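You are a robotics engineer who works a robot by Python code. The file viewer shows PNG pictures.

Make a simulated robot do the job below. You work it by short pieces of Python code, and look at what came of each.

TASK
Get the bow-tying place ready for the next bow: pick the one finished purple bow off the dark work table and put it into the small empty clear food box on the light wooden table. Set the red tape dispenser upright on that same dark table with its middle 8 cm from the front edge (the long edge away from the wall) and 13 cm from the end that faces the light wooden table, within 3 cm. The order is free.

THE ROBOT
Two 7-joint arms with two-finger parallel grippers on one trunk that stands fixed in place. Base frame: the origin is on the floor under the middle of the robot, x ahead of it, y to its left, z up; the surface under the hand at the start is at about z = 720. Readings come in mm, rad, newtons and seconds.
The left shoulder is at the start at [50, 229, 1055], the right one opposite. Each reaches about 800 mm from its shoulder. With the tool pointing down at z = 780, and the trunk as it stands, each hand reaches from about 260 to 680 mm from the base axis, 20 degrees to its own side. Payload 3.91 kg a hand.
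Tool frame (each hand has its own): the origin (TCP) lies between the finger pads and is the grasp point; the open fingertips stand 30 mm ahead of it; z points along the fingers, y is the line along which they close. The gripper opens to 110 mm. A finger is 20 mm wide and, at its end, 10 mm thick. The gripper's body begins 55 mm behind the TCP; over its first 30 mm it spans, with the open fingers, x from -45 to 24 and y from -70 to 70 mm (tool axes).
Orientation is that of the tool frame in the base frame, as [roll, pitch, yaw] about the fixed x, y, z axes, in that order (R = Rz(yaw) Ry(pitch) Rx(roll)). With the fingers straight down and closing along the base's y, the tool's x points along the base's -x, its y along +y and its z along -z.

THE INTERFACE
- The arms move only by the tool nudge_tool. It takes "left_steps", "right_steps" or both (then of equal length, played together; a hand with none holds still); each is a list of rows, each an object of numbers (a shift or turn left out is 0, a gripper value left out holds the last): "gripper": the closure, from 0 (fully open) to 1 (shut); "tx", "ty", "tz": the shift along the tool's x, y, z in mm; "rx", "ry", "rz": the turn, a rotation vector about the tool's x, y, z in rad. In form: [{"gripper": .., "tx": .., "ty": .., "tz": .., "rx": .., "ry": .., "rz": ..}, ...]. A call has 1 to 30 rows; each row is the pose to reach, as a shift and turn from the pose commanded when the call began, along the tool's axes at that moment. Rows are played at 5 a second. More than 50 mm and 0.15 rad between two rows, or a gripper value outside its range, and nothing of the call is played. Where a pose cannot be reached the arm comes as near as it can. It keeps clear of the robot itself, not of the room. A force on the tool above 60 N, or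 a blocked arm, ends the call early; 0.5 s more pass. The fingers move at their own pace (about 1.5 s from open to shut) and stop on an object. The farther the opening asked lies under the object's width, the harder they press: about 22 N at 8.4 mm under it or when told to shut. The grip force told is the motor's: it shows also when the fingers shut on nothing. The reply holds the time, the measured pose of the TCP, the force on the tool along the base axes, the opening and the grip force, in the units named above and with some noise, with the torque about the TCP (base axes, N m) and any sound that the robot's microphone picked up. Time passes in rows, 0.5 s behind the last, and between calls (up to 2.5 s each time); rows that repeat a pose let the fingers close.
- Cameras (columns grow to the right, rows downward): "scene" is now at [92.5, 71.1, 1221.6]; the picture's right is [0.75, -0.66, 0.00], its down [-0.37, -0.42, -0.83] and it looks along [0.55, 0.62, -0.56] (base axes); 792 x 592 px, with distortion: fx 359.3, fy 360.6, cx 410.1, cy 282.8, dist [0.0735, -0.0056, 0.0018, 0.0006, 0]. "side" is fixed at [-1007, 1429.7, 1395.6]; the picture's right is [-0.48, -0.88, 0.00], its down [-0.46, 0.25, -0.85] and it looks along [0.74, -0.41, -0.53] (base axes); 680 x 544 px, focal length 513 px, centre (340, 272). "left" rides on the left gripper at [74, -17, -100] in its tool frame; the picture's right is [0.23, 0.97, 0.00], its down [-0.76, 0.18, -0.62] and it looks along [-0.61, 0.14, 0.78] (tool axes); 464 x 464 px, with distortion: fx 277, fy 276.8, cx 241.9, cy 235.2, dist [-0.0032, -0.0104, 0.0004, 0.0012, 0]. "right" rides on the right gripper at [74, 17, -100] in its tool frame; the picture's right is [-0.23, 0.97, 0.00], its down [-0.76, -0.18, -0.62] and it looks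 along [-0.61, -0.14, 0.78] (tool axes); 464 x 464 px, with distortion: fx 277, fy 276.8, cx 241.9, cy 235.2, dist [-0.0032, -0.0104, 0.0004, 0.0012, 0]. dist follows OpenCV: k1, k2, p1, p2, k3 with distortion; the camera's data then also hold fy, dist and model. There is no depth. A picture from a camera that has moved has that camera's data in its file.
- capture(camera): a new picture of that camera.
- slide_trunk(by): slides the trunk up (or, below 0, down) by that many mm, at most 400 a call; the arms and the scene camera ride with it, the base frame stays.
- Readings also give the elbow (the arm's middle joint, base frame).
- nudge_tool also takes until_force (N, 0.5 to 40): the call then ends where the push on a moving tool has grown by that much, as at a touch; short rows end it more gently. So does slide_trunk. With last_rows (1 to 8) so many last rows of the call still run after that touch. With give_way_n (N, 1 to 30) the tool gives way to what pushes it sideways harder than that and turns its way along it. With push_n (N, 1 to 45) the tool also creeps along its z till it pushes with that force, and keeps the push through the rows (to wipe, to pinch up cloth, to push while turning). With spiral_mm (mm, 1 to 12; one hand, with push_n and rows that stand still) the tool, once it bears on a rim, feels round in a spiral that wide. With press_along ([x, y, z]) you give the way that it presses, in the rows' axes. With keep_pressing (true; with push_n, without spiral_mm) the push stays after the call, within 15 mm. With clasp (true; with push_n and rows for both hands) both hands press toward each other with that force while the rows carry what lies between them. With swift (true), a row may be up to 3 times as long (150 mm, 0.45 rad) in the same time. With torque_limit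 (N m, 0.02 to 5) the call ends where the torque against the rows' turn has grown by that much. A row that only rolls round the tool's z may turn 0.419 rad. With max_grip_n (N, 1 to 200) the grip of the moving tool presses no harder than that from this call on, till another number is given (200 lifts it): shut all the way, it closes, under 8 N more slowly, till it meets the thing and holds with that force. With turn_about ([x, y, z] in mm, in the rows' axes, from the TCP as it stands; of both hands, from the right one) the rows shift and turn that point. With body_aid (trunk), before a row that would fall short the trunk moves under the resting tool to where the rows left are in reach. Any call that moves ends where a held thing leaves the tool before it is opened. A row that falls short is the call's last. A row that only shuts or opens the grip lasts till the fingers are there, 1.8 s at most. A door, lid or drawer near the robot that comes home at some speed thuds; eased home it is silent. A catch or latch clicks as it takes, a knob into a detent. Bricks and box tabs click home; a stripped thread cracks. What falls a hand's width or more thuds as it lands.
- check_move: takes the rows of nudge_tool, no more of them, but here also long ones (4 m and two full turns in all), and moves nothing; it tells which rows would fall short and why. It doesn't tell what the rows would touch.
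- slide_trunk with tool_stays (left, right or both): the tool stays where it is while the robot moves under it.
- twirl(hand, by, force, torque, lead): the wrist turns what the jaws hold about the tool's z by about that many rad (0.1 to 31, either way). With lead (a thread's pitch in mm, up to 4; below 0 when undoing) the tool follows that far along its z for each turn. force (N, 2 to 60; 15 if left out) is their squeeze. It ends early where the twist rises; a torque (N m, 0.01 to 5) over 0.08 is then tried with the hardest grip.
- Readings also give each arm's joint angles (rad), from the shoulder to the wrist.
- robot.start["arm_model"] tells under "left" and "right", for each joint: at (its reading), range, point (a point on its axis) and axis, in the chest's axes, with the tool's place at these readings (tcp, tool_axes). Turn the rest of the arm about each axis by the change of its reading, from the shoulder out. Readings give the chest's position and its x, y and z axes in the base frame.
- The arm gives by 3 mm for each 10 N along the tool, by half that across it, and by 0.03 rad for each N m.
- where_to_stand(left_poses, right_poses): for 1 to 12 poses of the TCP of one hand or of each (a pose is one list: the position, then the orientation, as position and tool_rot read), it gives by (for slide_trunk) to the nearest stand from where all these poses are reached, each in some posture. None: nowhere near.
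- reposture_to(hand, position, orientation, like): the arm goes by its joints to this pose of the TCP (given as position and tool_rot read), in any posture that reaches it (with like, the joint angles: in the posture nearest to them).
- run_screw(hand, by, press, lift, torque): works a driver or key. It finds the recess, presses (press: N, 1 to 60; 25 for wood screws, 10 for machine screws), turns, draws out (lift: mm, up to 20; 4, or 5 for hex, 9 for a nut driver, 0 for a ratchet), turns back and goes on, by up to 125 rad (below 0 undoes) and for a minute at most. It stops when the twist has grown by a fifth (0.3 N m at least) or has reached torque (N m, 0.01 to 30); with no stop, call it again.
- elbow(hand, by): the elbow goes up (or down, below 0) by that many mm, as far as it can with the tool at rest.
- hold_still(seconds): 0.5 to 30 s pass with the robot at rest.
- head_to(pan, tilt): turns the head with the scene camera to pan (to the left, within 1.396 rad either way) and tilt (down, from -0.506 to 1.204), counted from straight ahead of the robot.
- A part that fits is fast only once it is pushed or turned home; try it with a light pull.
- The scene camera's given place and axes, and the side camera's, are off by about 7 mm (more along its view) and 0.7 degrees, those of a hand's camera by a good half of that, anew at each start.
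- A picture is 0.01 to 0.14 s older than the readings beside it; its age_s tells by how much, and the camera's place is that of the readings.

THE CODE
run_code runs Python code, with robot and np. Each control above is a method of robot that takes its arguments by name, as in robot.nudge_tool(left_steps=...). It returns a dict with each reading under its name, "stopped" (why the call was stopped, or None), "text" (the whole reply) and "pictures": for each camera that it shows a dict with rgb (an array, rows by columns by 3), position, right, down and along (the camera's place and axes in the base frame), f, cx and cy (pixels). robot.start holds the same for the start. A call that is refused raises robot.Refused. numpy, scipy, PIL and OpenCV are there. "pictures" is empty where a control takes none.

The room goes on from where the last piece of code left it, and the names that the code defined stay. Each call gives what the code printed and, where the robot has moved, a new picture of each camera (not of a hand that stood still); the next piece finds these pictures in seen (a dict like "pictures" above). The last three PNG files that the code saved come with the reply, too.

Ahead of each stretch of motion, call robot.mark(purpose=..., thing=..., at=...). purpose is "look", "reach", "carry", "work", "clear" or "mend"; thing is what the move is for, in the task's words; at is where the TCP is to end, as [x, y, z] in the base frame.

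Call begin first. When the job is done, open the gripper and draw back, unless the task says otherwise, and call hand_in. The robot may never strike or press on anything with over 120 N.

Request:
begin()

```text
The code runs in /workdir/runs/start0.
t: 0.0
left_position: [314.7, 407.2, 1028.7]
left_tool_rot: [3.141, -0.001, 3.141]
left_wrist_force: [0.8, 0.0, -0.8]
left_torque: [-0.02, 0.03, 0.01]
left_grip_width: 110.1
left_grip_force: 0.0
left_joint angles: [0.244, 1.864, 0.129, 2.018, 2.0, -1.775, 0.475]
left_elbow: [49.2, 523.3, 1150.9]
right_position: [413.5, 57.8, 1101.7]
right_tool_rot: [-3.141, 0.001, 3.141]
right_wrist_force: [0.2, 0.0, 0.4]
right_torque: [-0.02, 0.0, -0.01]
right_grip_width: 109.9
right_grip_force: 0.1
right_joint angles: [2.042, 0.014, -1.412, 1.241, -1.162, 1.859, -1.815]
right_elbow: [325.2, -215.5, 1197.9]
trunk travel left (down, up): [-275.0, 228.0]
chest position: [-0.0, -1.6, 1055.0]
chest axes: [[1.0, 0.0, 0.0], [0.0, 1.0, 0.0], [0.0, 0.0, 1.0]]
head pan, tilt: [0.845, 0.599]
at 0 s; pictures: scene, right, left, side
```

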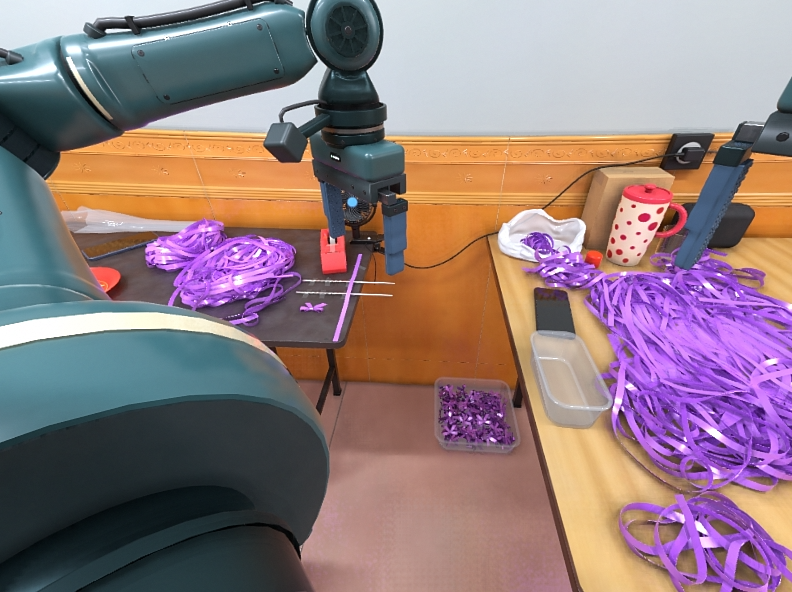

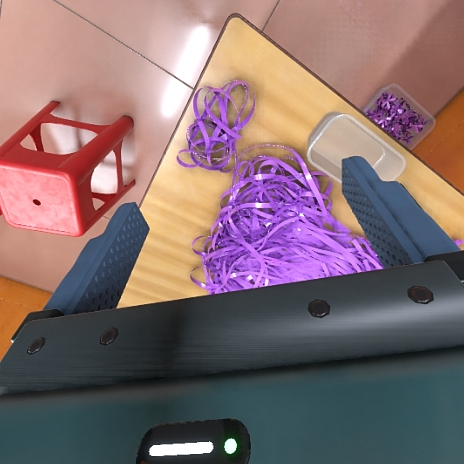

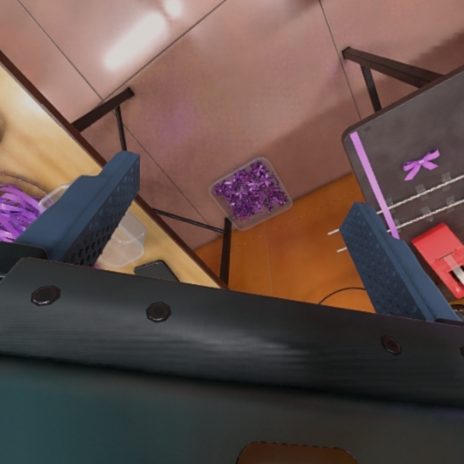

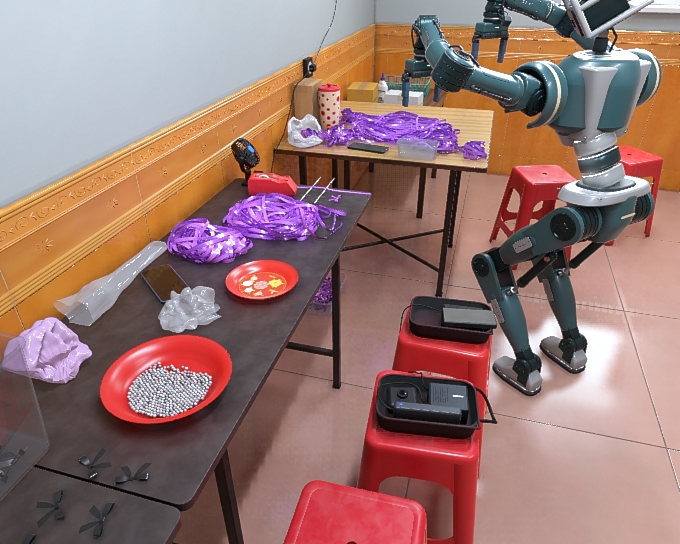

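```python
from PIL import Image
import cv2
S=robot.start
print(S.keys())
for k,v in S['pictures'].items():
    print(k,{a:b for a,b in v.items() if a!='rgb'})
print(S['arm_model'])
def crop(p,box,s,name):
    im=Image.fromarray(p['rgb']).crop(box)
    im=im.resize((im.width*s,im.height*s),Image.LANCZOS); im.save(name)
P=S['pictures']
crop(P['scene'],(240,190,420,360),6,'a.png')
crop(P['left'],(310,100,464,330),5,'b.png')
crop(P['side'],(200,120,400,260),5,'c.png')
```

```text
dict_keys(['stopped', 'text', 't', 'left_position', 'left_tool_rot', 'left_wrist_force', 'left_torque', 'left_grip_width', 'left_grip_force', 'left_joint angles', 'left_elbow', 'right_position', 'right_tool_rot', 'right_wrist_force', 'right_torque', 'right_grip_width', 'right_grip_force', 'right_joint angles', 'right_elbow', 'trunk travel left (down, up)', 'chest position', 'chest axes', 'head pan, tilt', 'pictures', 'arm_model'])
scene {'position': array([  92.5,   71.1, 1221.6]), 'right': array([ 0.7477, -0.6641,  0.    ]), 'down': array([-0.3744, -0.4215, -0.8259]), 'along': array([ 0.5485,  0.6175, -0.5638]), 'f': 359.3, 'cx': 410.1, 'cy': 282.8, 'fy': 360.6, 'dist': array([ 0.0735, -0.0056,  0.0018,  0.0006,  0.    ]), 'model': 'radial', 'age_s': 0.025}
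right {'position': array([ 340.6,   75.7, 1203.3]), 'right': array([2.283e-01, 9.736e-01, 6.000e-04]), 'down': array([ 0.7608, -0.1788,  0.6238]), 'along': array([ 0.6074, -0.142 , -0.7816]), 'f': 277.0, 'cx': 241.9, 'cy': 235.2, 'fy': 276.8, 'dist': array([-0.0032, -0.0104,  0.0004,  0.0012,  0.    ]), 'model': 'radial', 'age_s': 0.041}
left {'position': array([ 240.6,  390.3, 1128.6]), 'right': array([-0.2282,  0.9736,  0.0011]), 'down': array([0.7606, 0.1775, 0.6245]), 'along': array([ 0.6078,  0.1433, -0.781 ]), 'f': 277.0, 'cx': 241.9, 'cy': 235.2, 'fy': 276.8, 'dist': array([-0.0032, -0.0104,  0.0004,  0.0012,  0.    ]), 'model': 'radial', 'age_s': 0.039}
side {'position': array([-1007. ,  1429.7,  1395.6]), 'right': array([-0.4817, -0.8763,  0.    ]), 'down': array([-0.4626,  0.2543, -0.8493]), 'along': array([ 0.7443, -0.4091, -0.5278]), 'f': 512.9, 'cx': 340.0, 'cy': 272.0, 'age_s': 0.043}
{'left': {'at': [0.24365, 1.86419, 0.12968, 2.01778, 2.00102, -1.77483, 0.47456], 'range': [[-1.15192, 2.96706], [-0.40143, 2.56563], [-2.56563, 2.56563], [0.03491, 2.51327], [-2.86234, 2.86234], [-2.00713, 2.00713], [-3.00197, 3.00197]], 'point': [[50.0, 164.6, 0.0], [50.0, 229.0, 0.0], [43.5, 318.0, 26.1], [47.0, 525.0, 94.2], [137.4, 499.0, 121.8], [315.1, 407.7, 163.2], [315.1, 407.7, 108.2]], 'axis': [[0.0, -1.0, 0.0], [0.9705, 0.0, 0.2412], [0.0698, -0.9573, -0.2807], [0.3544, 0.2868, -0.89], [-0.871, 0.4475, -0.2027], [-0.457, -0.8895, 0.0], [0.0, 0.0, 1.0]], 'slides': [False, False, False, False, False, False, False], 'tcp': [315.1, 407.7, -26.8], 'tool_axes': [[-1.0, 0.0, 0.0], [0.0, 1.0, 0.0], [0.0, 0.0, -1.0]]}, 'right': {'at': [2.04134, 0.01396, -1.41267, 1.24128, -1.16169, 1.85965, -1.81584], 'range': [[-1.15192, 2.96706], [-0.40143, 2.56563], [-2.56563, 2.56563],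 [0.03491, 2.51327], [-2.86234, 2.86234], [-2.00713, 2.00713], [-3.00197, 3.00197]], 'point': [[50.0, -164.6, 0.0], [50.0, -229.0, 0.0], [132.9, -230.3, 42.2], [325.1, -213.6, 143.5], [364.7, -131.0, 178.5], [412.1, 58.7, 236.7], [412.1, 58.7, 181.7]], 'axis': [[0.0, -1.0, 0.0], [0.4534, 0.0, -0.8913], [0.8912, -0.014, 0.4534], [-0.4497, -0.1574, 0.8792], [0.2325, 0.9298, 0.2854], [-0.9701, 0.2428, -0.0004], [0.0005, 0.0005, -1.0]], 'slides': [False, False, False, False, False, False, False], 'tcp': [412.2, 58.8, 46.7], 'tool_axes': [[-1.0, 0.0001, -0.0005], [0.0001, 1.0, 0.0005], [0.0005, 0.0005, -1.0]]}}
at 0 s; pictures: a.png, b.png, c.png
```

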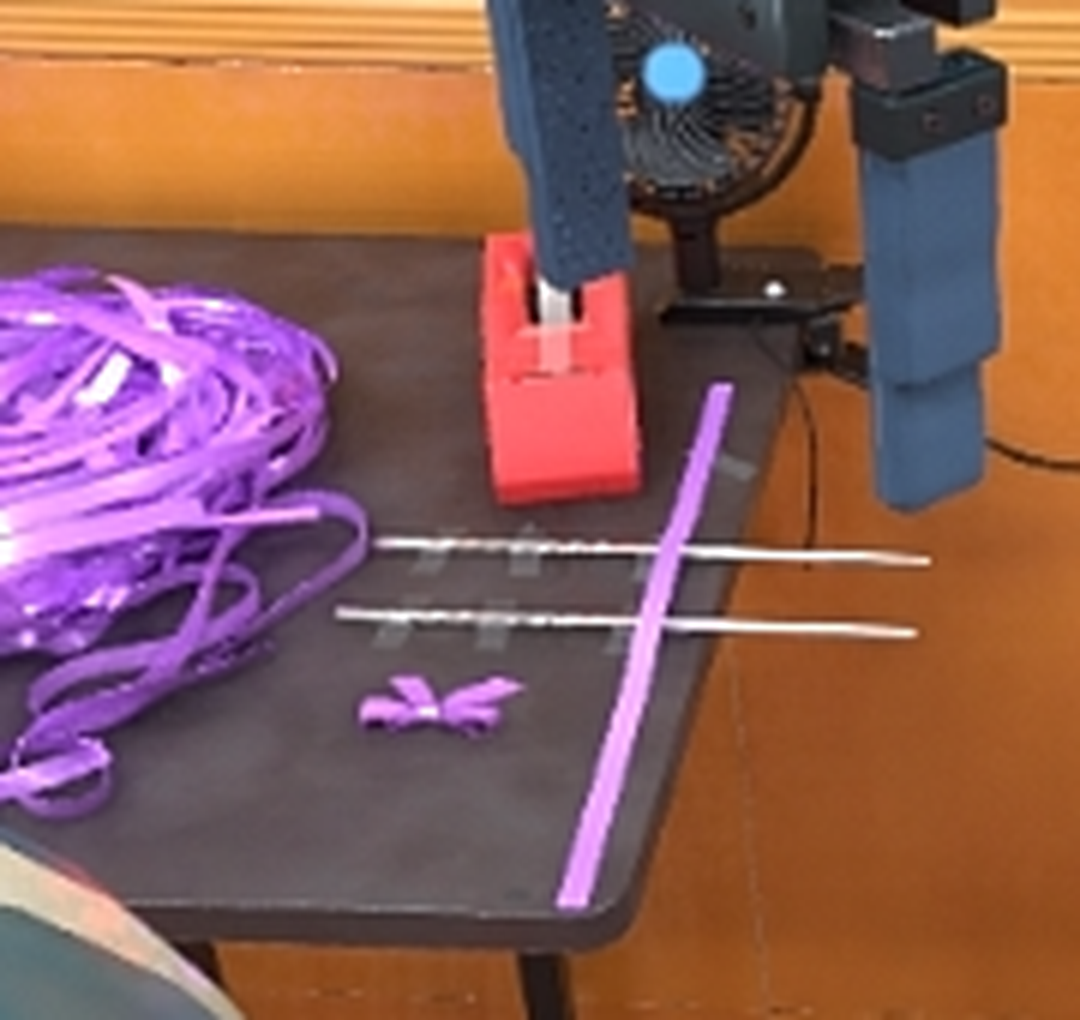

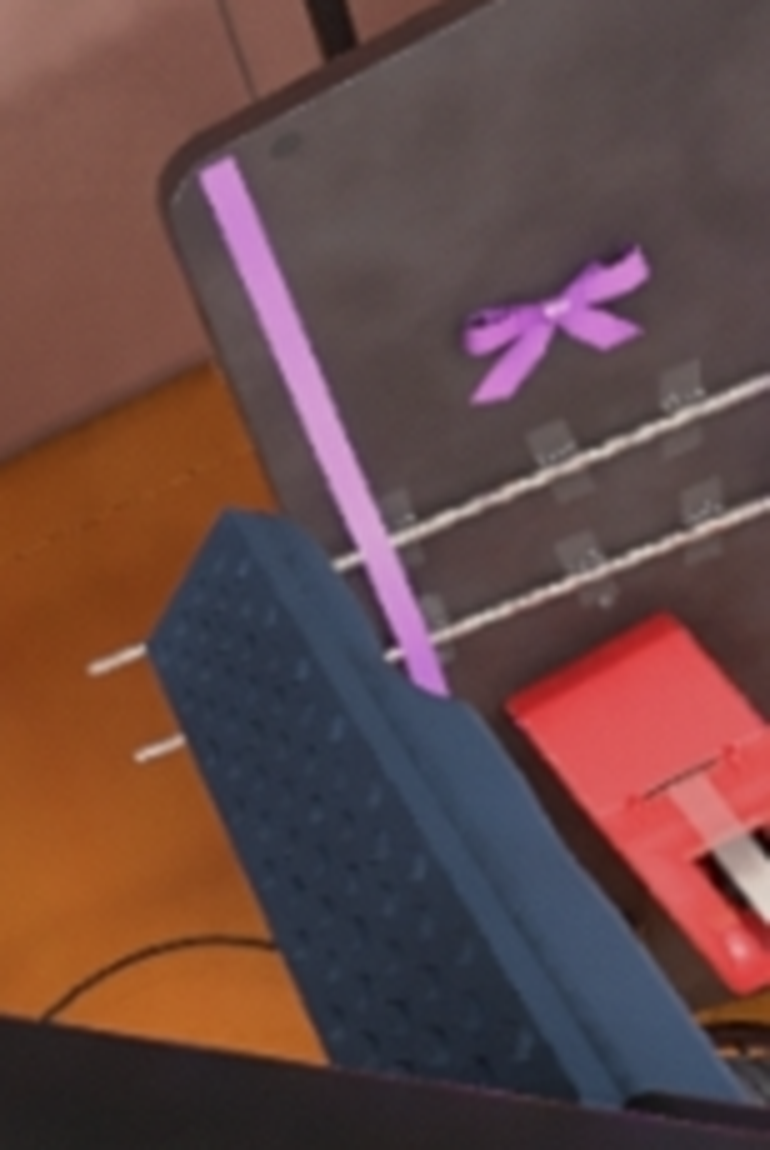

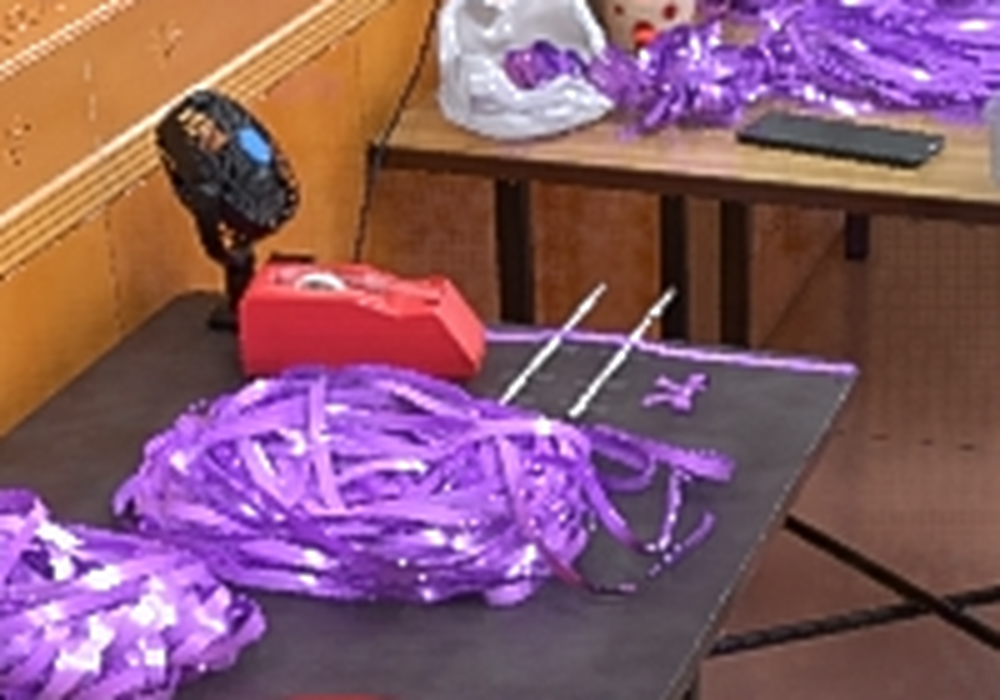

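```python
from scipy.spatial.transform import Rotation as Rot
def KD(p):
    K=np.array([[p['f'],0,p['cx']],[0,p.get('fy',p['f']),p['cy']],[0,0,1.]])
    return K,np.array(p.get('dist',np.zeros(5)),float)
def Rc(p):
    M=np.array([p['right'],p['down'],p['along']],float).T
    U,_,V=np.linalg.svd(M); return U@V
def ray(p,u,v):
    K,D=KD(p)
    x=cv2.undistortPoints(np.array([[[u,v]]],float),K,D)[0,0]
    d=Rc(p)@np.array([x[0],x[1],1.]); return np.array(p['position'],float),d/np.linalg.norm(d)
def onz(p,u,v,z):
    o,d=ray(p,u,v); return o+d*(z-o[2])/d[2]
def proj(p,X):
    K,D=KD(p); X=np.atleast_2d(np.array(X,float))
    c=(X-p['position'])@Rc(p)
    return cv2.projectPoints(c,np.zeros(3),np.zeros(3),K,D)[0][:,0]
def tri(obs):
    A=np.zeros((3,3));b=np.zeros(3)
    for p,u,v in obs:
        o,d=ray(p,u,v);M=np.eye(3)-np.outer(d,d);A+=M;b+=M@o
    X=np.linalg.solve(A,b)
    return X.round(1),[ (proj(p,X)[0]-[u,v]).round(1) for p,u,v in obs]
sc=lambda x,y:(P['scene'],240+x/6-.5,190+y/6-.5)
lf=lambda x,y:(P['left'],310+x/5-.5,100+y/5-.5)
sd=lambda x,y:(P['side'],200+x/5-.5,120+y/5-.5)
print('bow knot',tri([sc(430,711),lf(556,308)]),tri([sc(430,711),lf(556,308),sd(678,392)]))
print('ribbon end',tri([sc(572,907),lf(217,165)]),tri([sc(572,907),lf(217,165),sd(855,370)]))
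print('rod1',tri([sc(916,633),lf(90,668)]),tri([sc(916,633),lf(90,668),sd(673,289)]))
print('rod2',tri([sc(930,561),lf(137,756)]),tri([sc(930,561),lf(137,756),sd(604,286)]))
print('disp fr',tri([sc(640,478),lf(510,712)]))
print('disp fl',tri([sc(497,487),lf(680,622)]))
def topdown(p,z,x0,x1,y0,y1,s,name):
    xs=np.arange(x0,x1,1/s);ys=np.arange(y1,y0,-1/s)
    X,Y=np.meshgrid(xs,ys)
    pts=np.stack([X.ravel(),Y.ravel(),np.full(X.size,z)],1)
    K,D=KD(p);c=(pts-p['position'])@Rc(p)
    x=c[:,0]/c[:,2];y=c[:,1]/c[:,2];r2=x*x+y*y
    k=1+D[0]*r2+D[1]*r2*r2
    u=(x*k+2*D[2]*x*y+D[3]*(r2+2*x*x))*K[0,0]+K[0,2];v=(y*k+D[2]*(r2+2*y*y)+2*D[3]*x*y)*K[1,1]+K[1,2]
    u[(c[:,2]<0)|(r2>3)]=-10
    im=cv2.remap(p['rgb'],u.reshape(X.shape).astype('f4'),v.reshape(X.shape).astype('f4'),cv2.INTER_CUBIC)
    im=np.ascontiguousarray(im)
    for gx in range(int(np.ceil(x0/50))*50,int(x1),50):
        cv2.line(im,(int((gx-x0)*s),0),(int((gx-x0)*s),8),(255,255,0),1);cv2.putText(im,str(gx),(int((gx-x0)*s)-12,20),0,0.4,(255,255,0),1)
        for gy in range(int(np.ceil(y0/50))*50,int(y1),50):
            cv2.drawMarker(im,(int((gx-x0)*s),int((y1-gy)*s)),(0,255,0),cv2.MARKER_CROSS,5,1)
    for gy in range(int(np.ceil(y0/50))*50,int(y1),50):
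        cv2.putText(im,str(gy),(2,int((y1-gy)*s)+4),0,0.4,(255,255,0),1)
    if name: Image.fromarray(im).save(name)
    return im
topdown(P['scene'],720,0,700,450,1150,1.4,'a.png')
topdown(P['left'],720,0,700,450,1150,1.4,'b.png')
topdown(P['side'],720,-200,700,450,1350,1.1,'c.png');
```

```text
bow knot (array([356.8, 715.3, 702.8]), [array([-0.6,  0. ]), array([-0.9,  0.6])]) (array([351.5, 700.5, 718.9]), [array([-0.6, -1.6]), array([-1.9, -0.3]), array([0.2, 0.5])])
ribbon end (array([340.5, 587.3, 700.9]), [array([-0.7,  0.1]), array([-0.7,  0.7])]) (array([335.6, 576.9, 715.7]), [array([-0.9, -1.5]), array([-2.5, -0.9]), array([-0.3,  0.3])])
rod1 (array([531. , 631.6, 700.3]), [array([-0.2,  0.1]), array([-0.1,  0.2])]) (array([517.4, 617. , 718.3]), [array([-0.9, -1. ]), array([-2. , -0.8]), array([-0.3,  0.1])])
rod2 (array([572.5, 672.6, 696.3]), [array([-0.1,  0. ]), array([-0. ,  0.1])]) (array([554.9, 654. , 716.2]), [array([-0.9, -0.8]), array([-2.1, -1.3]), array([-0.6, -0.3])])
disp fr (array([513.1, 806.8, 700.1]), [array([-0.1,  0. ]), array([-0.1,  0.1])])
disp fl (array([458.8, 841.9, 701.3]), [array([-0.7,  0.1]), array([-0.9,  0.6])])
at 0 s; pictures: a.png, b.png, c.png
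```

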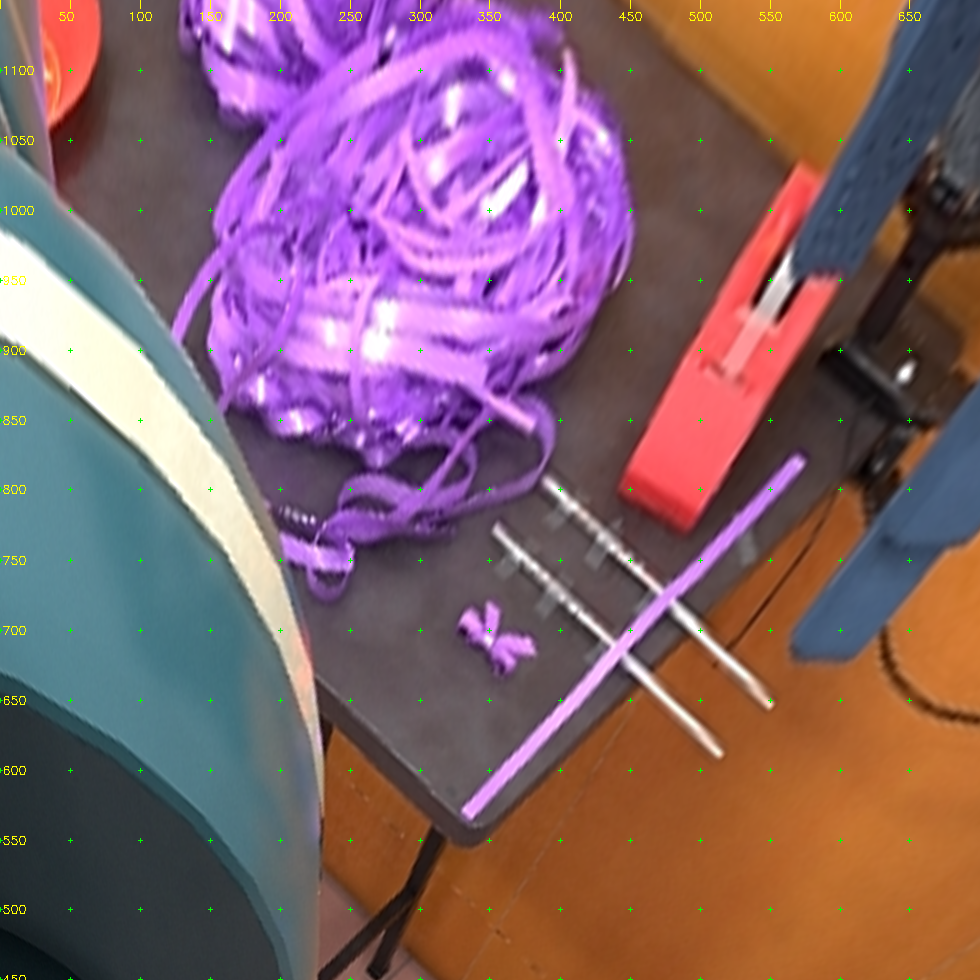

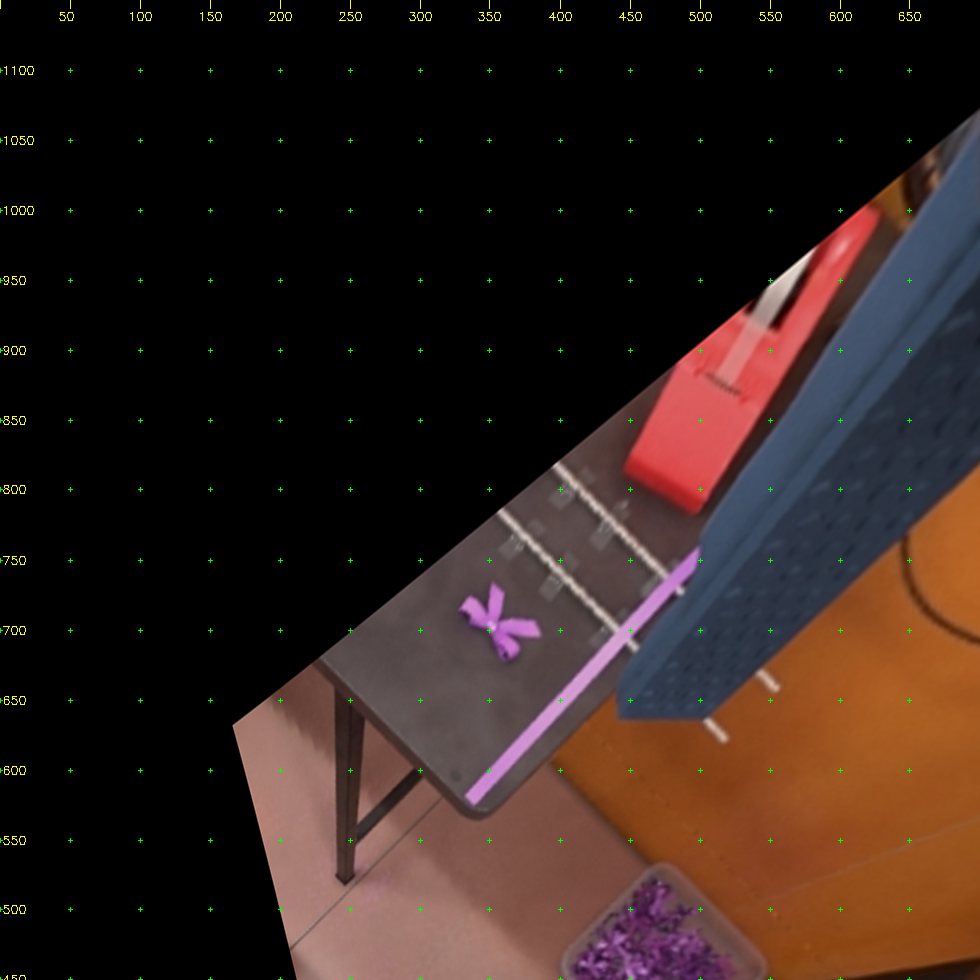

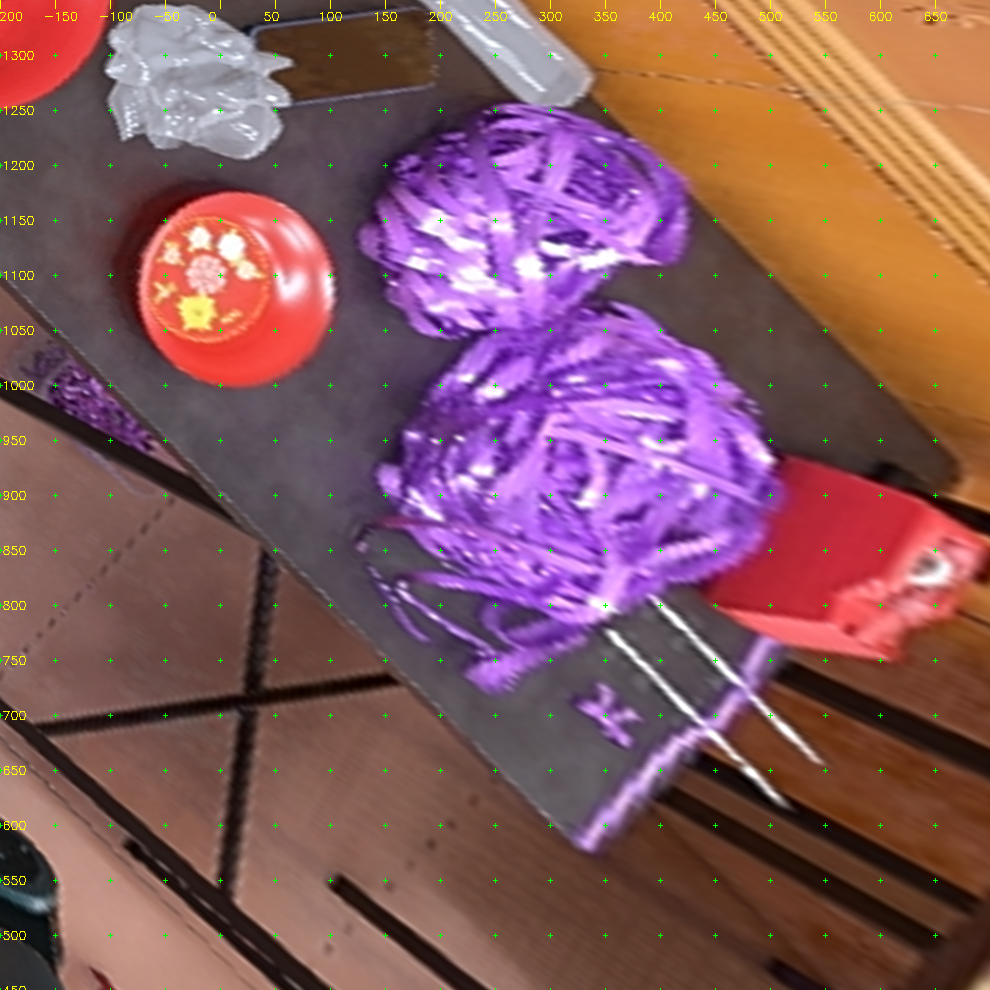

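```python
crop(P['scene'],(500,270,650,450),6,'a.png')
crop(P['right'],(290,90,430,210),7,'b.png')
crop(P['side'],(340,120,470,180),8,'c.png')
```

```text
at 0 s; pictures: a.png, b.png, c.png
```

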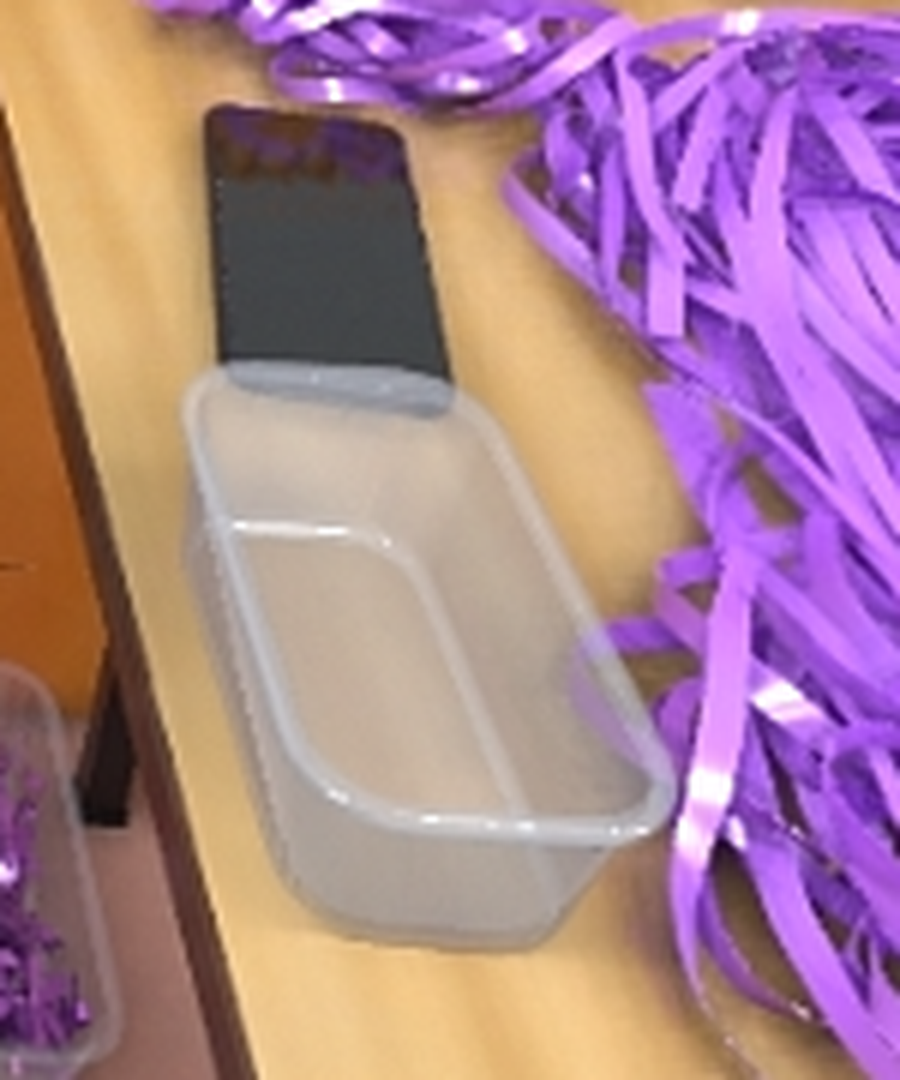

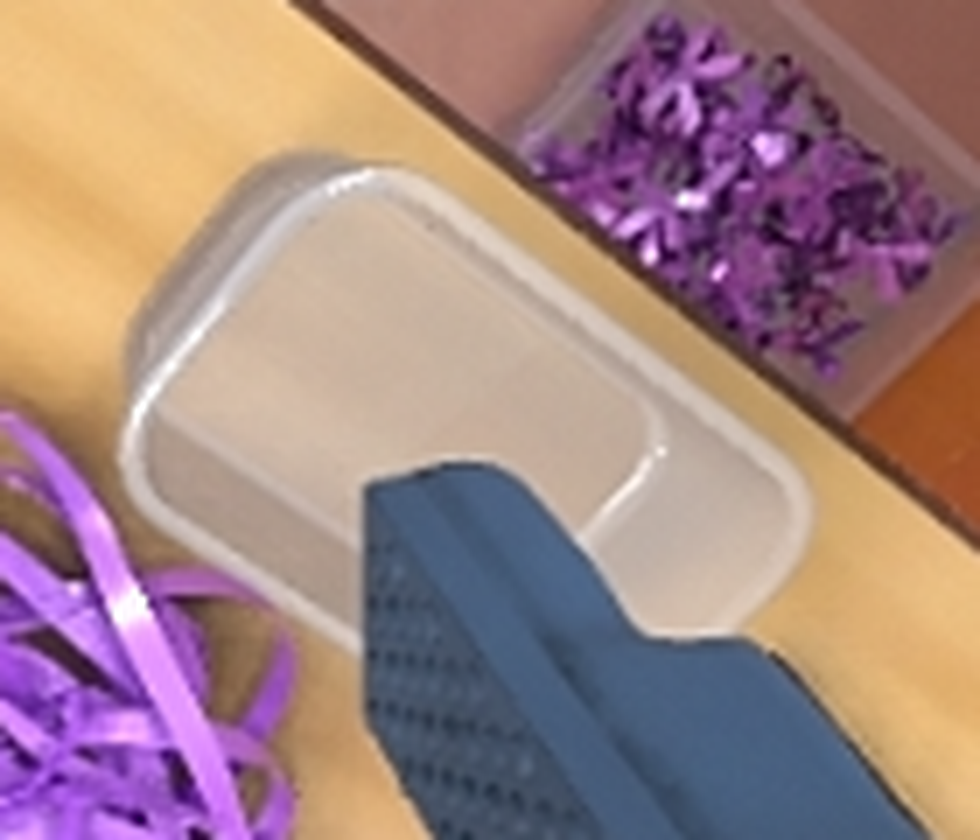

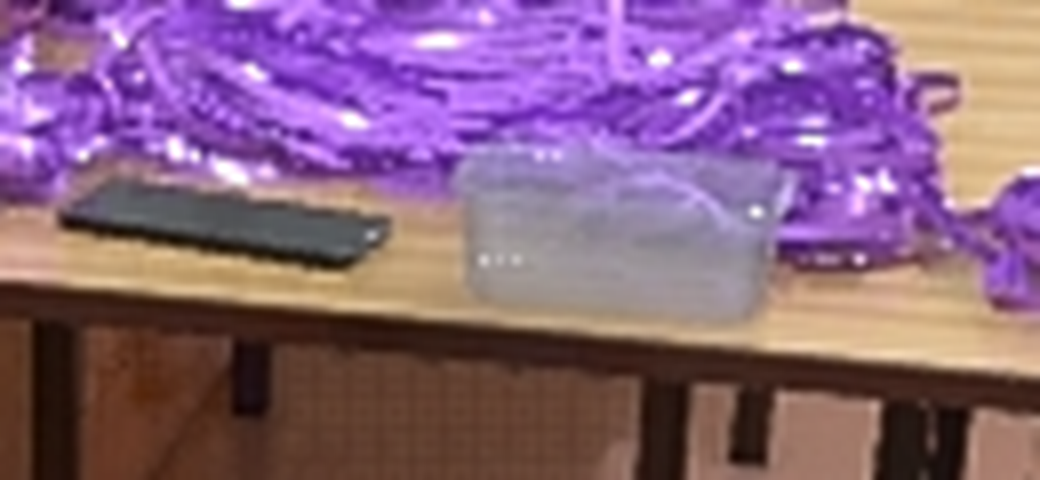

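```python
sc2=lambda x,y:(P['scene'],500+x/6-.5,270+y/6-.5)
rt2=lambda x,y:(P['right'],290+x/7-.5,90+y/7-.5)
sd2=lambda x,y:(P['side'],340+x/8-.5,120+y/8-.5)
print('rim near-left',tri([sc2(335,795),rt2(372,175)]))
print('rim near-right',tri([sc2(655,820),rt2(128,450)]))
print('rim far-left',tri([sc2(195,385),rt2(800,495)]))
print('phone fl',tri([sc2(210,108),sd2(62,210)]))
print('phone fr',tri([sc2(398,128),sd2(122,180)]))
print('table corner',tri([(P['scene'],488,237),(P['side'],274.5,149.5)]))
ims=[topdown(P[c],790,330,680,50,400,1.4,None) for c in ('scene','right','left')]
ims2=[topdown(P[c],730,330,680,50,400,1.4,None) for c in ('scene','right','side')]
Image.fromarray(np.vstack([np.hstack(ims),np.hstack(ims2)])).save('a.png')
crop(P['side'],(240,160,310,205),14,'b.png')
crop(P['scene'],(305,215,365,285),14,'c.png')
```

```text
rim near-left (array([488.3, 193. , 767.8]), [array([-1.5, -1.4]), array([-1.9,  0.2])])
rim near-right (array([536.5, 137.9, 771.2]), [array([-0.9, -0.7]), array([-0.9,  0.1])])
rim far-left (array([579.4, 289.2, 778.9]), [array([0.3, 0.4]), array([0.6, 0. ])])
phone fl (array([791.2, 406.7, 721.3]), [array([ 0.1, -0.4]), array([0.1, 0.2])])
phone fr (array([830.7, 349.5, 720. ]), [array([-0.2,  0.8]), array([-0.2, -0.4])])
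table corner (array([947.1, 666.5, 702.9]), [array([-0. ,  0.1]), array([-0. , -0.1])])
at 0 s; pictures: a.png, b.png, c.png
```

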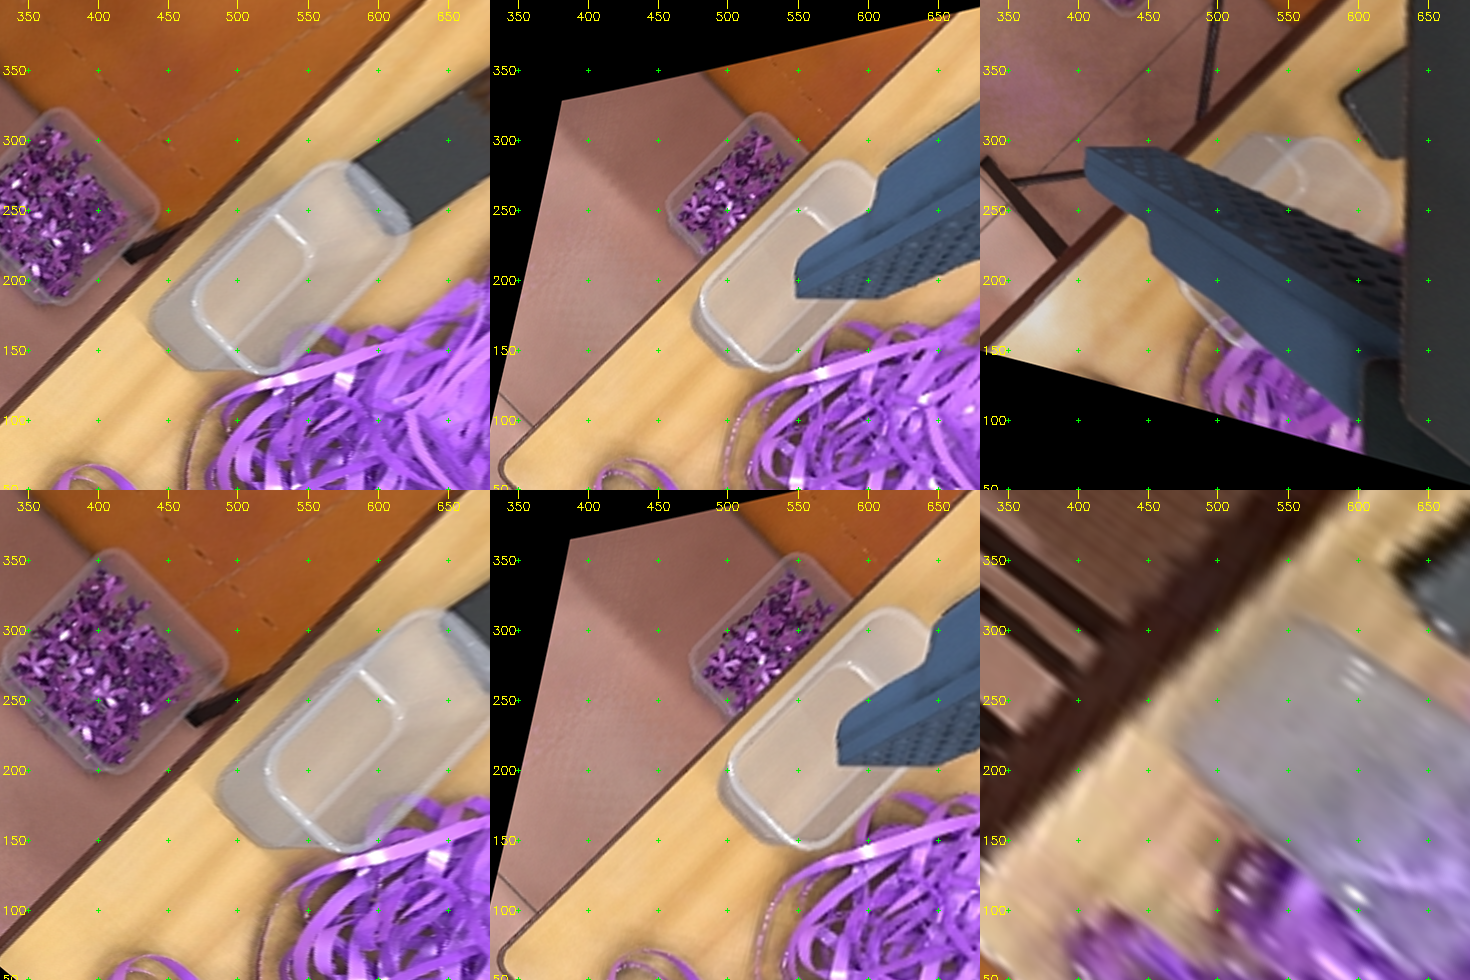

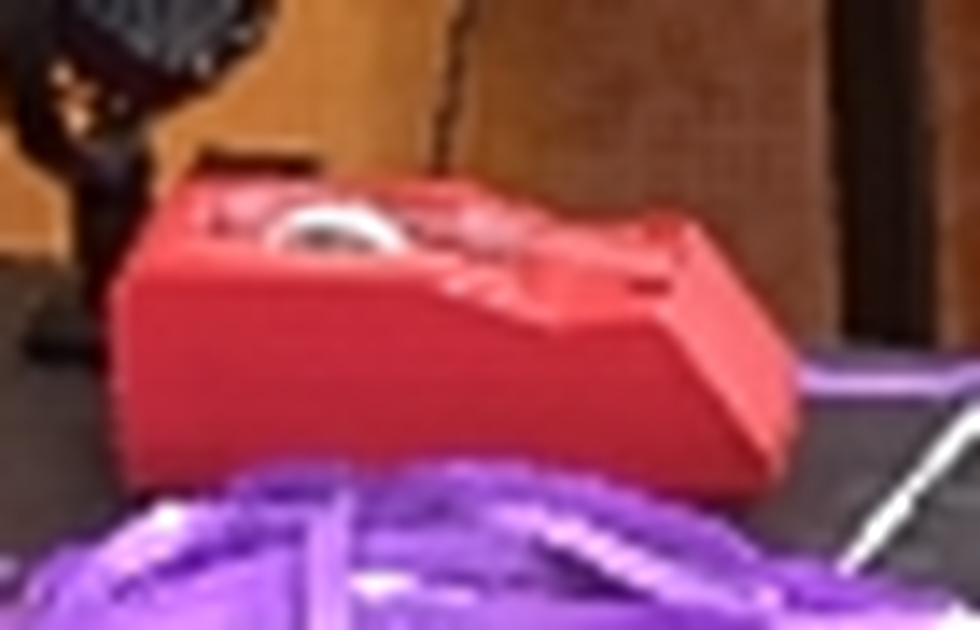

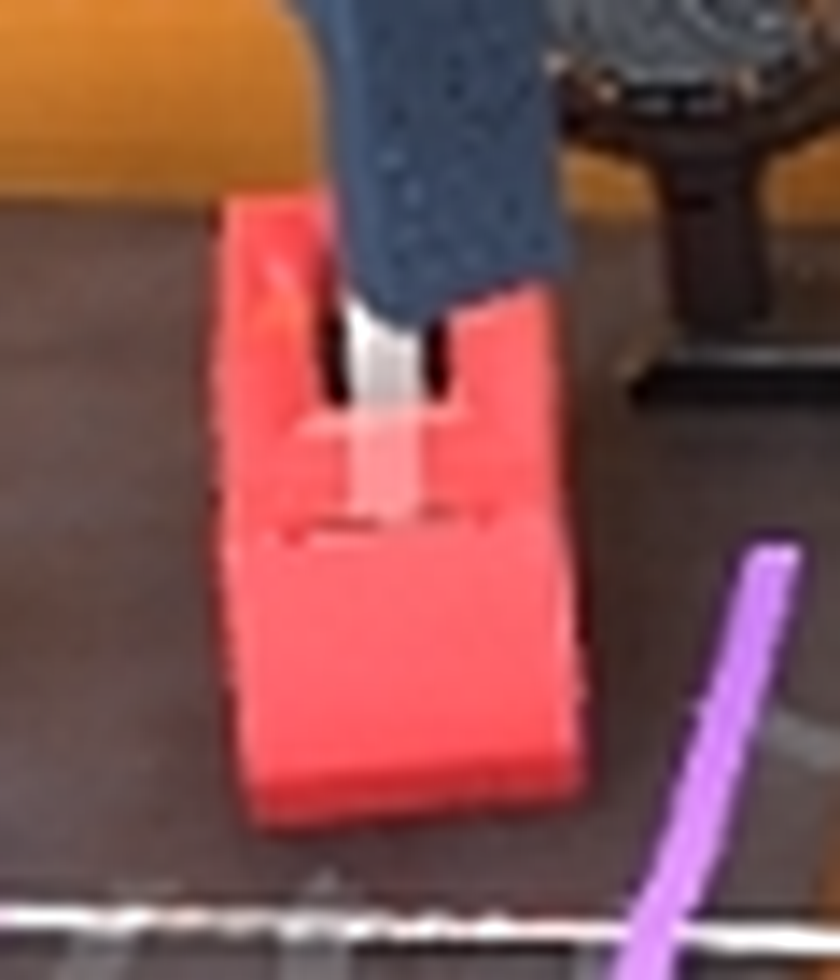

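```python
sc3=lambda x,y:(P['scene'],305+x/14-.5,215+y/14-.5)
sd3=lambda x,y:(P['side'],240+x/14-.5,160+y/14-.5)
print('rear top left',tri([sc3(225,198),sd3(120,285)]))
print('cut left',tri([sc3(222,540),sd3(660,312)]))
print('cut right',tri([sc3(558,515),sd3(695,222)]))
print('nose left',tri([sc3(245,785),sd3(775,465),lf(683,625)]))
print('nose right',tri([sc3(585,760),sd3(803,380),lf(512,720)]))
print('fan hub',tri([sc(673,72),sd(255,148)]))
AM=S['arm_model']['left']
q0=np.array(AM['at']);PT=np.array(AM['point']);AX=np.array(AM['axis']);AX/=np.linalg.norm(AX,axis=1)[:,None];RG=np.array(AM['range'])
def fk(q,chest):
    R=np.eye(3);t=np.zeros(3);pts=[]
    for i in range(7):
        pts.append(R@PT[i]+t+chest)
        Ri=Rot.from_rotvec(AX[i]*(q[i]-q0[i])).as_matrix()
        t=R@(PT[i]-Ri@PT[i])+t;R=R@Ri
    return R@np.array(AM['tcp'])+t+chest,R@np.array(AM['tool_axes']).T,np.array(pts)
from scipy.optimize import least_squares
def ik(p,R,qi,chest,w=0.5):
    def f(q):
        a,b,_=fk(q,chest)
        return np.r_[a-p,200*Rot.from_matrix(b.T@R).as_rotvec(),w*(q-qi)]
    r=least_squares(f,np.clip(qi,RG[:,0]+.03,RG[:,1]-.03),bounds=(RG[:,0]+.02,RG[:,1]-.02))
    return r.x,np.linalg.norm(r.fun[:3]),np.linalg.norm(r.fun[3:6])/200
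print(fk(q0,np.array([0,0,1055.])))
def ori(head,pitch,flip=False):
    # fingers point along heading, pitched below the horizontal; camera side (tool x) up/forward unless flip
    h=np.radians(head);p=np.radians(pitch)
    z=np.array([np.cos(h)*np.cos(p),np.sin(h)*np.cos(p),-np.sin(p)])
    y=np.array([-np.sin(h),np.cos(h),0.])
    if not flip: y=-y
    return np.array([np.cross(y,z),y,z]).T
print(ori(0,90,True).round(2),ori(0,30).round(2))
```

```text
rear top left (array([519.3, 933.1, 770.7]), [array([-0.1,  0.7]), array([-0.3, -0.5])])
cut left (array([454.9, 824.4, 764.2]), [array([-0. ,  0.1]), array([-0.1, -0.1])])
cut right (array([506.2, 793. , 763.2]), [array([-0. ,  0.2]), array([-0.1, -0.2])])
nose left (array([440.7, 805.9, 729.6]), [array([-0.9, -1. ]), array([-0.8, -0.7]), array([-3.1, -2.2])])
nose right (array([494.2, 775.1, 726.7]), [array([-0.6, -0.8]), array([-1., -1.]), array([-2.6, -2.9])])
fan hub (array([601.3, 887.4, 842.6]), [array([-0.1,  0.8]), array([-0.3, -0.7])])
(array([ 315.1,  407.7, 1028.2]), array([[-1.,  0.,  0.],
       [ 0.,  1.,  0.],
       [ 0.,  0., -1.]]), array([[  50. ,  164.6, 1055. ],
       [  50. ,  229. , 1055. ],
       [  43.5,  318. , 1081.1],
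       [  47. ,  525. , 1149.2],
       [ 137.4,  499. , 1176.8],
       [ 315.1,  407.7, 1218.2],
       [ 315.1,  407.7, 1163.2]]))
[[-1. -0.  0.]
 [ 0.  1.  0.]
 [-0.  0. -1.]] [[ 0.5   0.    0.87]
 [ 0.   -1.    0.  ]
 [ 0.87 -0.   -0.5 ]]
at 0 s; pictures: none, as the robot has not moved
```

```python
from scipy.spatial.transform import Slerp
from scipy.interpolate import CubicSpline
def rpy(R): return Rot.from_matrix(R).as_euler('xyz').tolist()
def Rof(r): return Rot.from_euler('xyz',r['left_tool_rot']).as_matrix()
cmd=[np.array(S['left_position'],float),ori(0,90,True)]
def rows_of(poses,grips=None,base=None):
    p0,R0=base or cmd;out=[]
    for i,(p,R) in enumerate(poses):
        t=R0.T@(np.array(p)-p0);r=Rot.from_matrix(R0.T@R).as_rotvec()
        d=dict(zip(['tx','ty','tz','rx','ry','rz'],map(float,np.r_[t,r])))
        if grips is not None: d['gripper']=float(grips[i])
        out.append(d)
    return out
def path(way,step=42,rstep=0.13,base=None,nmin=3):
    W=[tuple(base or cmd)]+[(np.array(p,float),R) for p,R in way]
    L=[max(np.linalg.norm(W[i+1][0]-W[i][0])/step,Rot.from_matrix(W[i][1].T@W[i+1][1]).magnitude()/rstep,1e-3) for i in range(len(W)-1)]
    s=np.r_[0,np.cumsum(L)]
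    cs=CubicSpline(s,np.array([w[0] for w in W]),bc_type='natural');sl=Slerp(s,Rot.from_matrix([w[1] for w in W]))
    n=max(nmin,int(np.ceil(s[-1]))+2)
    while True:
        v=np.minimum(1,np.minimum((np.arange(n)+1)/2.5,(n-np.arange(n))/2.5));u=np.minimum(np.cumsum(v)/v.sum()*s[-1],s[-1])
        ps=[(cs(a),sl(a).as_matrix()) for a in u];al=[W[0]]+ps
        if all(np.linalg.norm(al[i+1][0]-al[i][0])<=step*1.12 and Rot.from_matrix(al[i][1].T@al[i+1][1]).magnitude()<=rstep*1.1 for i in range(n)): return ps
        n+=1
def show(r):
    for k in ['stopped','left_position','left_tool_rot','left_wrist_force','left_torque','left_grip_width','left_grip_force','left_joint angles','left_elbow','chest position']:
        print(k,r.get(k))
def go(ps,grips=None,**kw):
    global cmd,last
    r=robot.nudge_tool(left_steps=rows_of(ps,grips),**kw);last=r
    if r['stopped']: cmd=[np.array(r['left_position'],float),Rof(r)]
    else: cmd=[np.array(ps[-1][0],float),ps[-1][1]]
    print(r['text']);return r
Rb=ori(135,90)
print(Rb.round(2))
for nm,p,R in [('bow',(352,702,750),Rb),('box',(548,215,765),Rb),('box2',(548,215,765),ori(48,90)),('disp30',(498,841,748),ori(58.4,30)),('disp35',(498,841,748),ori(58.4,35)),('disp30b',(503,850,748),ori(58.4,30)),('disp25b',(503,850,748),ori(58.4,25)),('put',(298,700,748),ori(50,30))]:
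    w=robot.where_to_stand(left_poses=[list(map(float,p))+rpy(R)])
    print(nm,w['text'])
ps=path([((352,702,850),Rb)])
print(len(ps),robot.check_move(left_steps=rows_of(ps))['text'])
for y in (100,):
    o,d=ray(P['side'],487,265);print('knee',o+d*(y-o[1])/d[1])
    o,d=ray(P['side'],565,225);print('hip',o+d*(y+50-o[1])/d[1])
    o,d=ray(P['side'],525,360);print('ankle',o+d*(y-o[1])/d[1])
print('wood leg foot',onz(P['side'],438,297,0),onz(P['side'],451,247,0),'dark leg',onz(P['side'],337,388,0))
```

```text
[[-0.71  0.71 -0.  ]
 [ 0.71  0.71  0.  ]
 [ 0.   -0.   -1.  ]]
bow by: -100.0
box by: -100.0
box2 by: -100.0
disp30 by: None
disp35 by: None
disp30b by: None
disp25b by: None
put by: 0.0
11 every row is in reach
knee [220.135671   100.         361.35330931]
hip [-105.60547032  150.          690.5664309 ]
ankle [-48.73849197 100.          81.4986778 ]
wood leg foot [536.81444887  46.5817766    0.        ] [ 893.91638231 -323.66482708    0.        ] dark leg [238.4722917  758.04618476   0.        ]
at 0 s; pictures: scene, side
```

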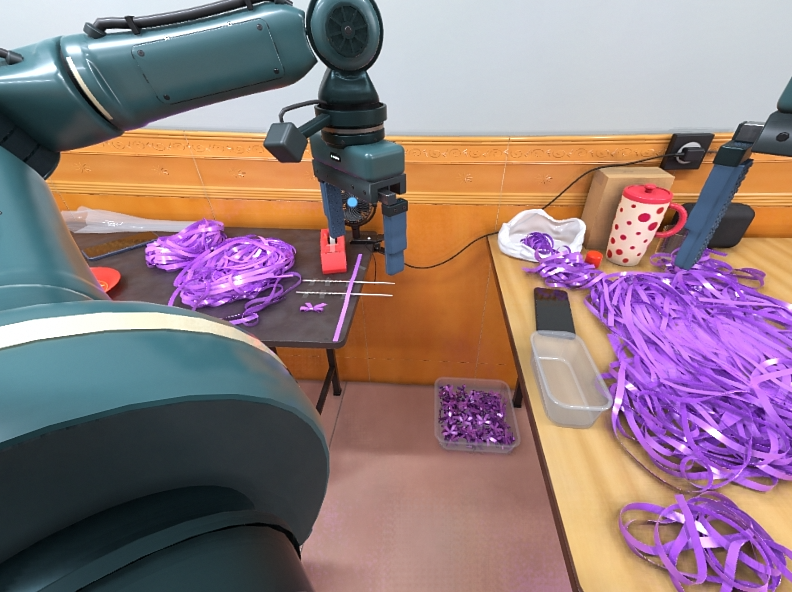

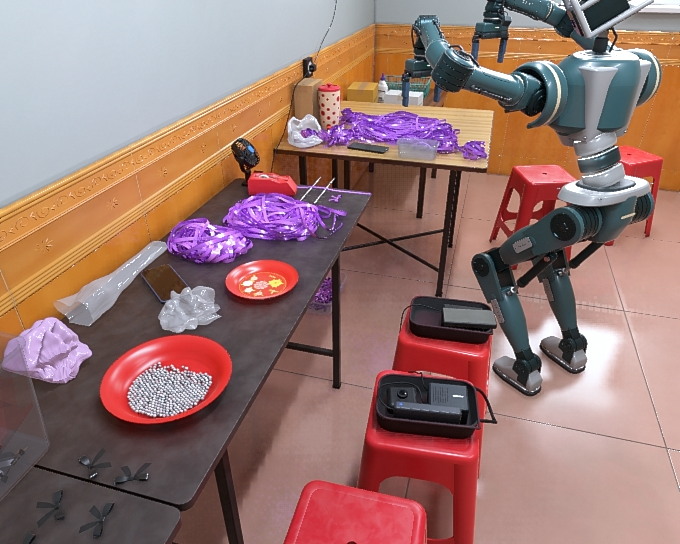

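```python
nose=np.array([467.5,790.5,0]);hd=58.4;ud=np.array([np.cos(np.radians(hd)),np.sin(np.radians(hd)),0])
for pit in (15,20,25,30,35):
    out=[]
    for a in (20,30,40,50,60,70):
        p=nose+ud*a+[0,0,752]
        R=ori(hd,pit)
        w=robot.where_to_stand(left_poses=[list(map(float,p))+rpy(R)])
        wr=p-190*R[:,2]
        out.append((a,w['text'].strip()[4:],round(float(np.hypot(wr[0]-50,wr[1]-229)))))
    print(pit,out)
for nm,p,R in [('bow',(352,702,748),Rb),('box',(548,215,765),Rb),('d',nose+ud*55+[0,0,750],ori(hd,28))]:
    print(nm,robot.check_move(left_steps=rows_of([(p,R)]))['text'])
    for dz in (0,-100,-150,-200):
        q,e,er=ik(np.array(p,float),R,q0,np.array([0,0,1055.+dz]))
        print(dz,q.round(2),round(e,1),round(er,3))
```

```text
15 [(20, '-200.0', 537), (30, '-200.0', 547), (40, '-200.0', 557), (50, '-200.0', 567), (60, '-200.0', 577), (70, 'None', 587)]
20 [(20, '-200.0', 542), (30, '-200.0', 552), (40, '-200.0', 562), (50, '-200.0', 572), (60, 'None', 582), (70, 'None', 592)]
25 [(20, '-200.0', 548), (30, '-200.0', 558), (40, '-200.0', 568), (50, '-200.0', 578), (60, 'None', 588), (70, 'None', 598)]
30 [(20, '-200.0', 556), (30, '-200.0', 566), (40, '-200.0', 576), (50, 'None', 586), (60, 'None', 596), (70, 'None', 606)]
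35 [(20, '-200.0', 565), (30, '-200.0', 575), (40, 'None', 585), (50, 'None', 595), (60, 'None', 604), (70, 'None', 614)]
bow every row is in reach
0 [ 0.49  1.27 -0.42  0.84  1.31 -1.46 -1.37] 0.0 0.0
-100 [ 0.62  1.36 -0.36  0.94  1.27 -1.69 -1.33] 0.0 0.0
-150 [ 0.81  1.36 -0.38  0.94  1.19 -1.83 -1.35] 0.0 0.0
-200 [-0.45  1.88  0.22  0.89  1.94 -1.56 -1.36] 0.0 0.0
box left hand would fall short: row 1 (row 1: joint 1, 2 at its end (1 is at the shoulder); short by 59.0 mm and 0.122 rad; another posture of the arm reaches the last pose; with body_aid the robot looks for a place from which the rows are in reach)
0 [-1.13  2.55  0.63  1.61  1.98 -0.78 -0.09] 43.9 0.15
-100 [-1.13  2.55  0.89  1.47  1.99 -1.16 -0.11] 12.8 0.056
-150 [-1.13  2.55  1.03  1.4   1.98 -1.34 -0.12] 5.7 0.027
-200 [-1.13  2.55  1.17  1.34  1.95 -1.51 -0.12] 3.1 0.015
d left hand would fall short: row 1 (row 1: joint 1 at its end (1 is at the shoulder); short by 102.0 mm and 0.436 rad; the last pose is in reach with the trunk moved by -50.0 mm; with body_aid the robot looks for a place from which the rows are in reach)
0 [ 0.98  0.9  -1.11  0.13  0.7  -0.2  -2.22] 14.2 0.01
-100 [ 1.02  1.12 -0.97  0.54  0.62 -0.49 -2.26] 0.0 0.0
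-150 [-1.13  2.14 -0.    0.74  1.35 -0.22 -1.65] 7.8 0.008
-200 [-1.05  2.1   0.14  0.69  1.56 -0.33 -2.06] 0.0 0.0
at 0 s; pictures: scene, side
```

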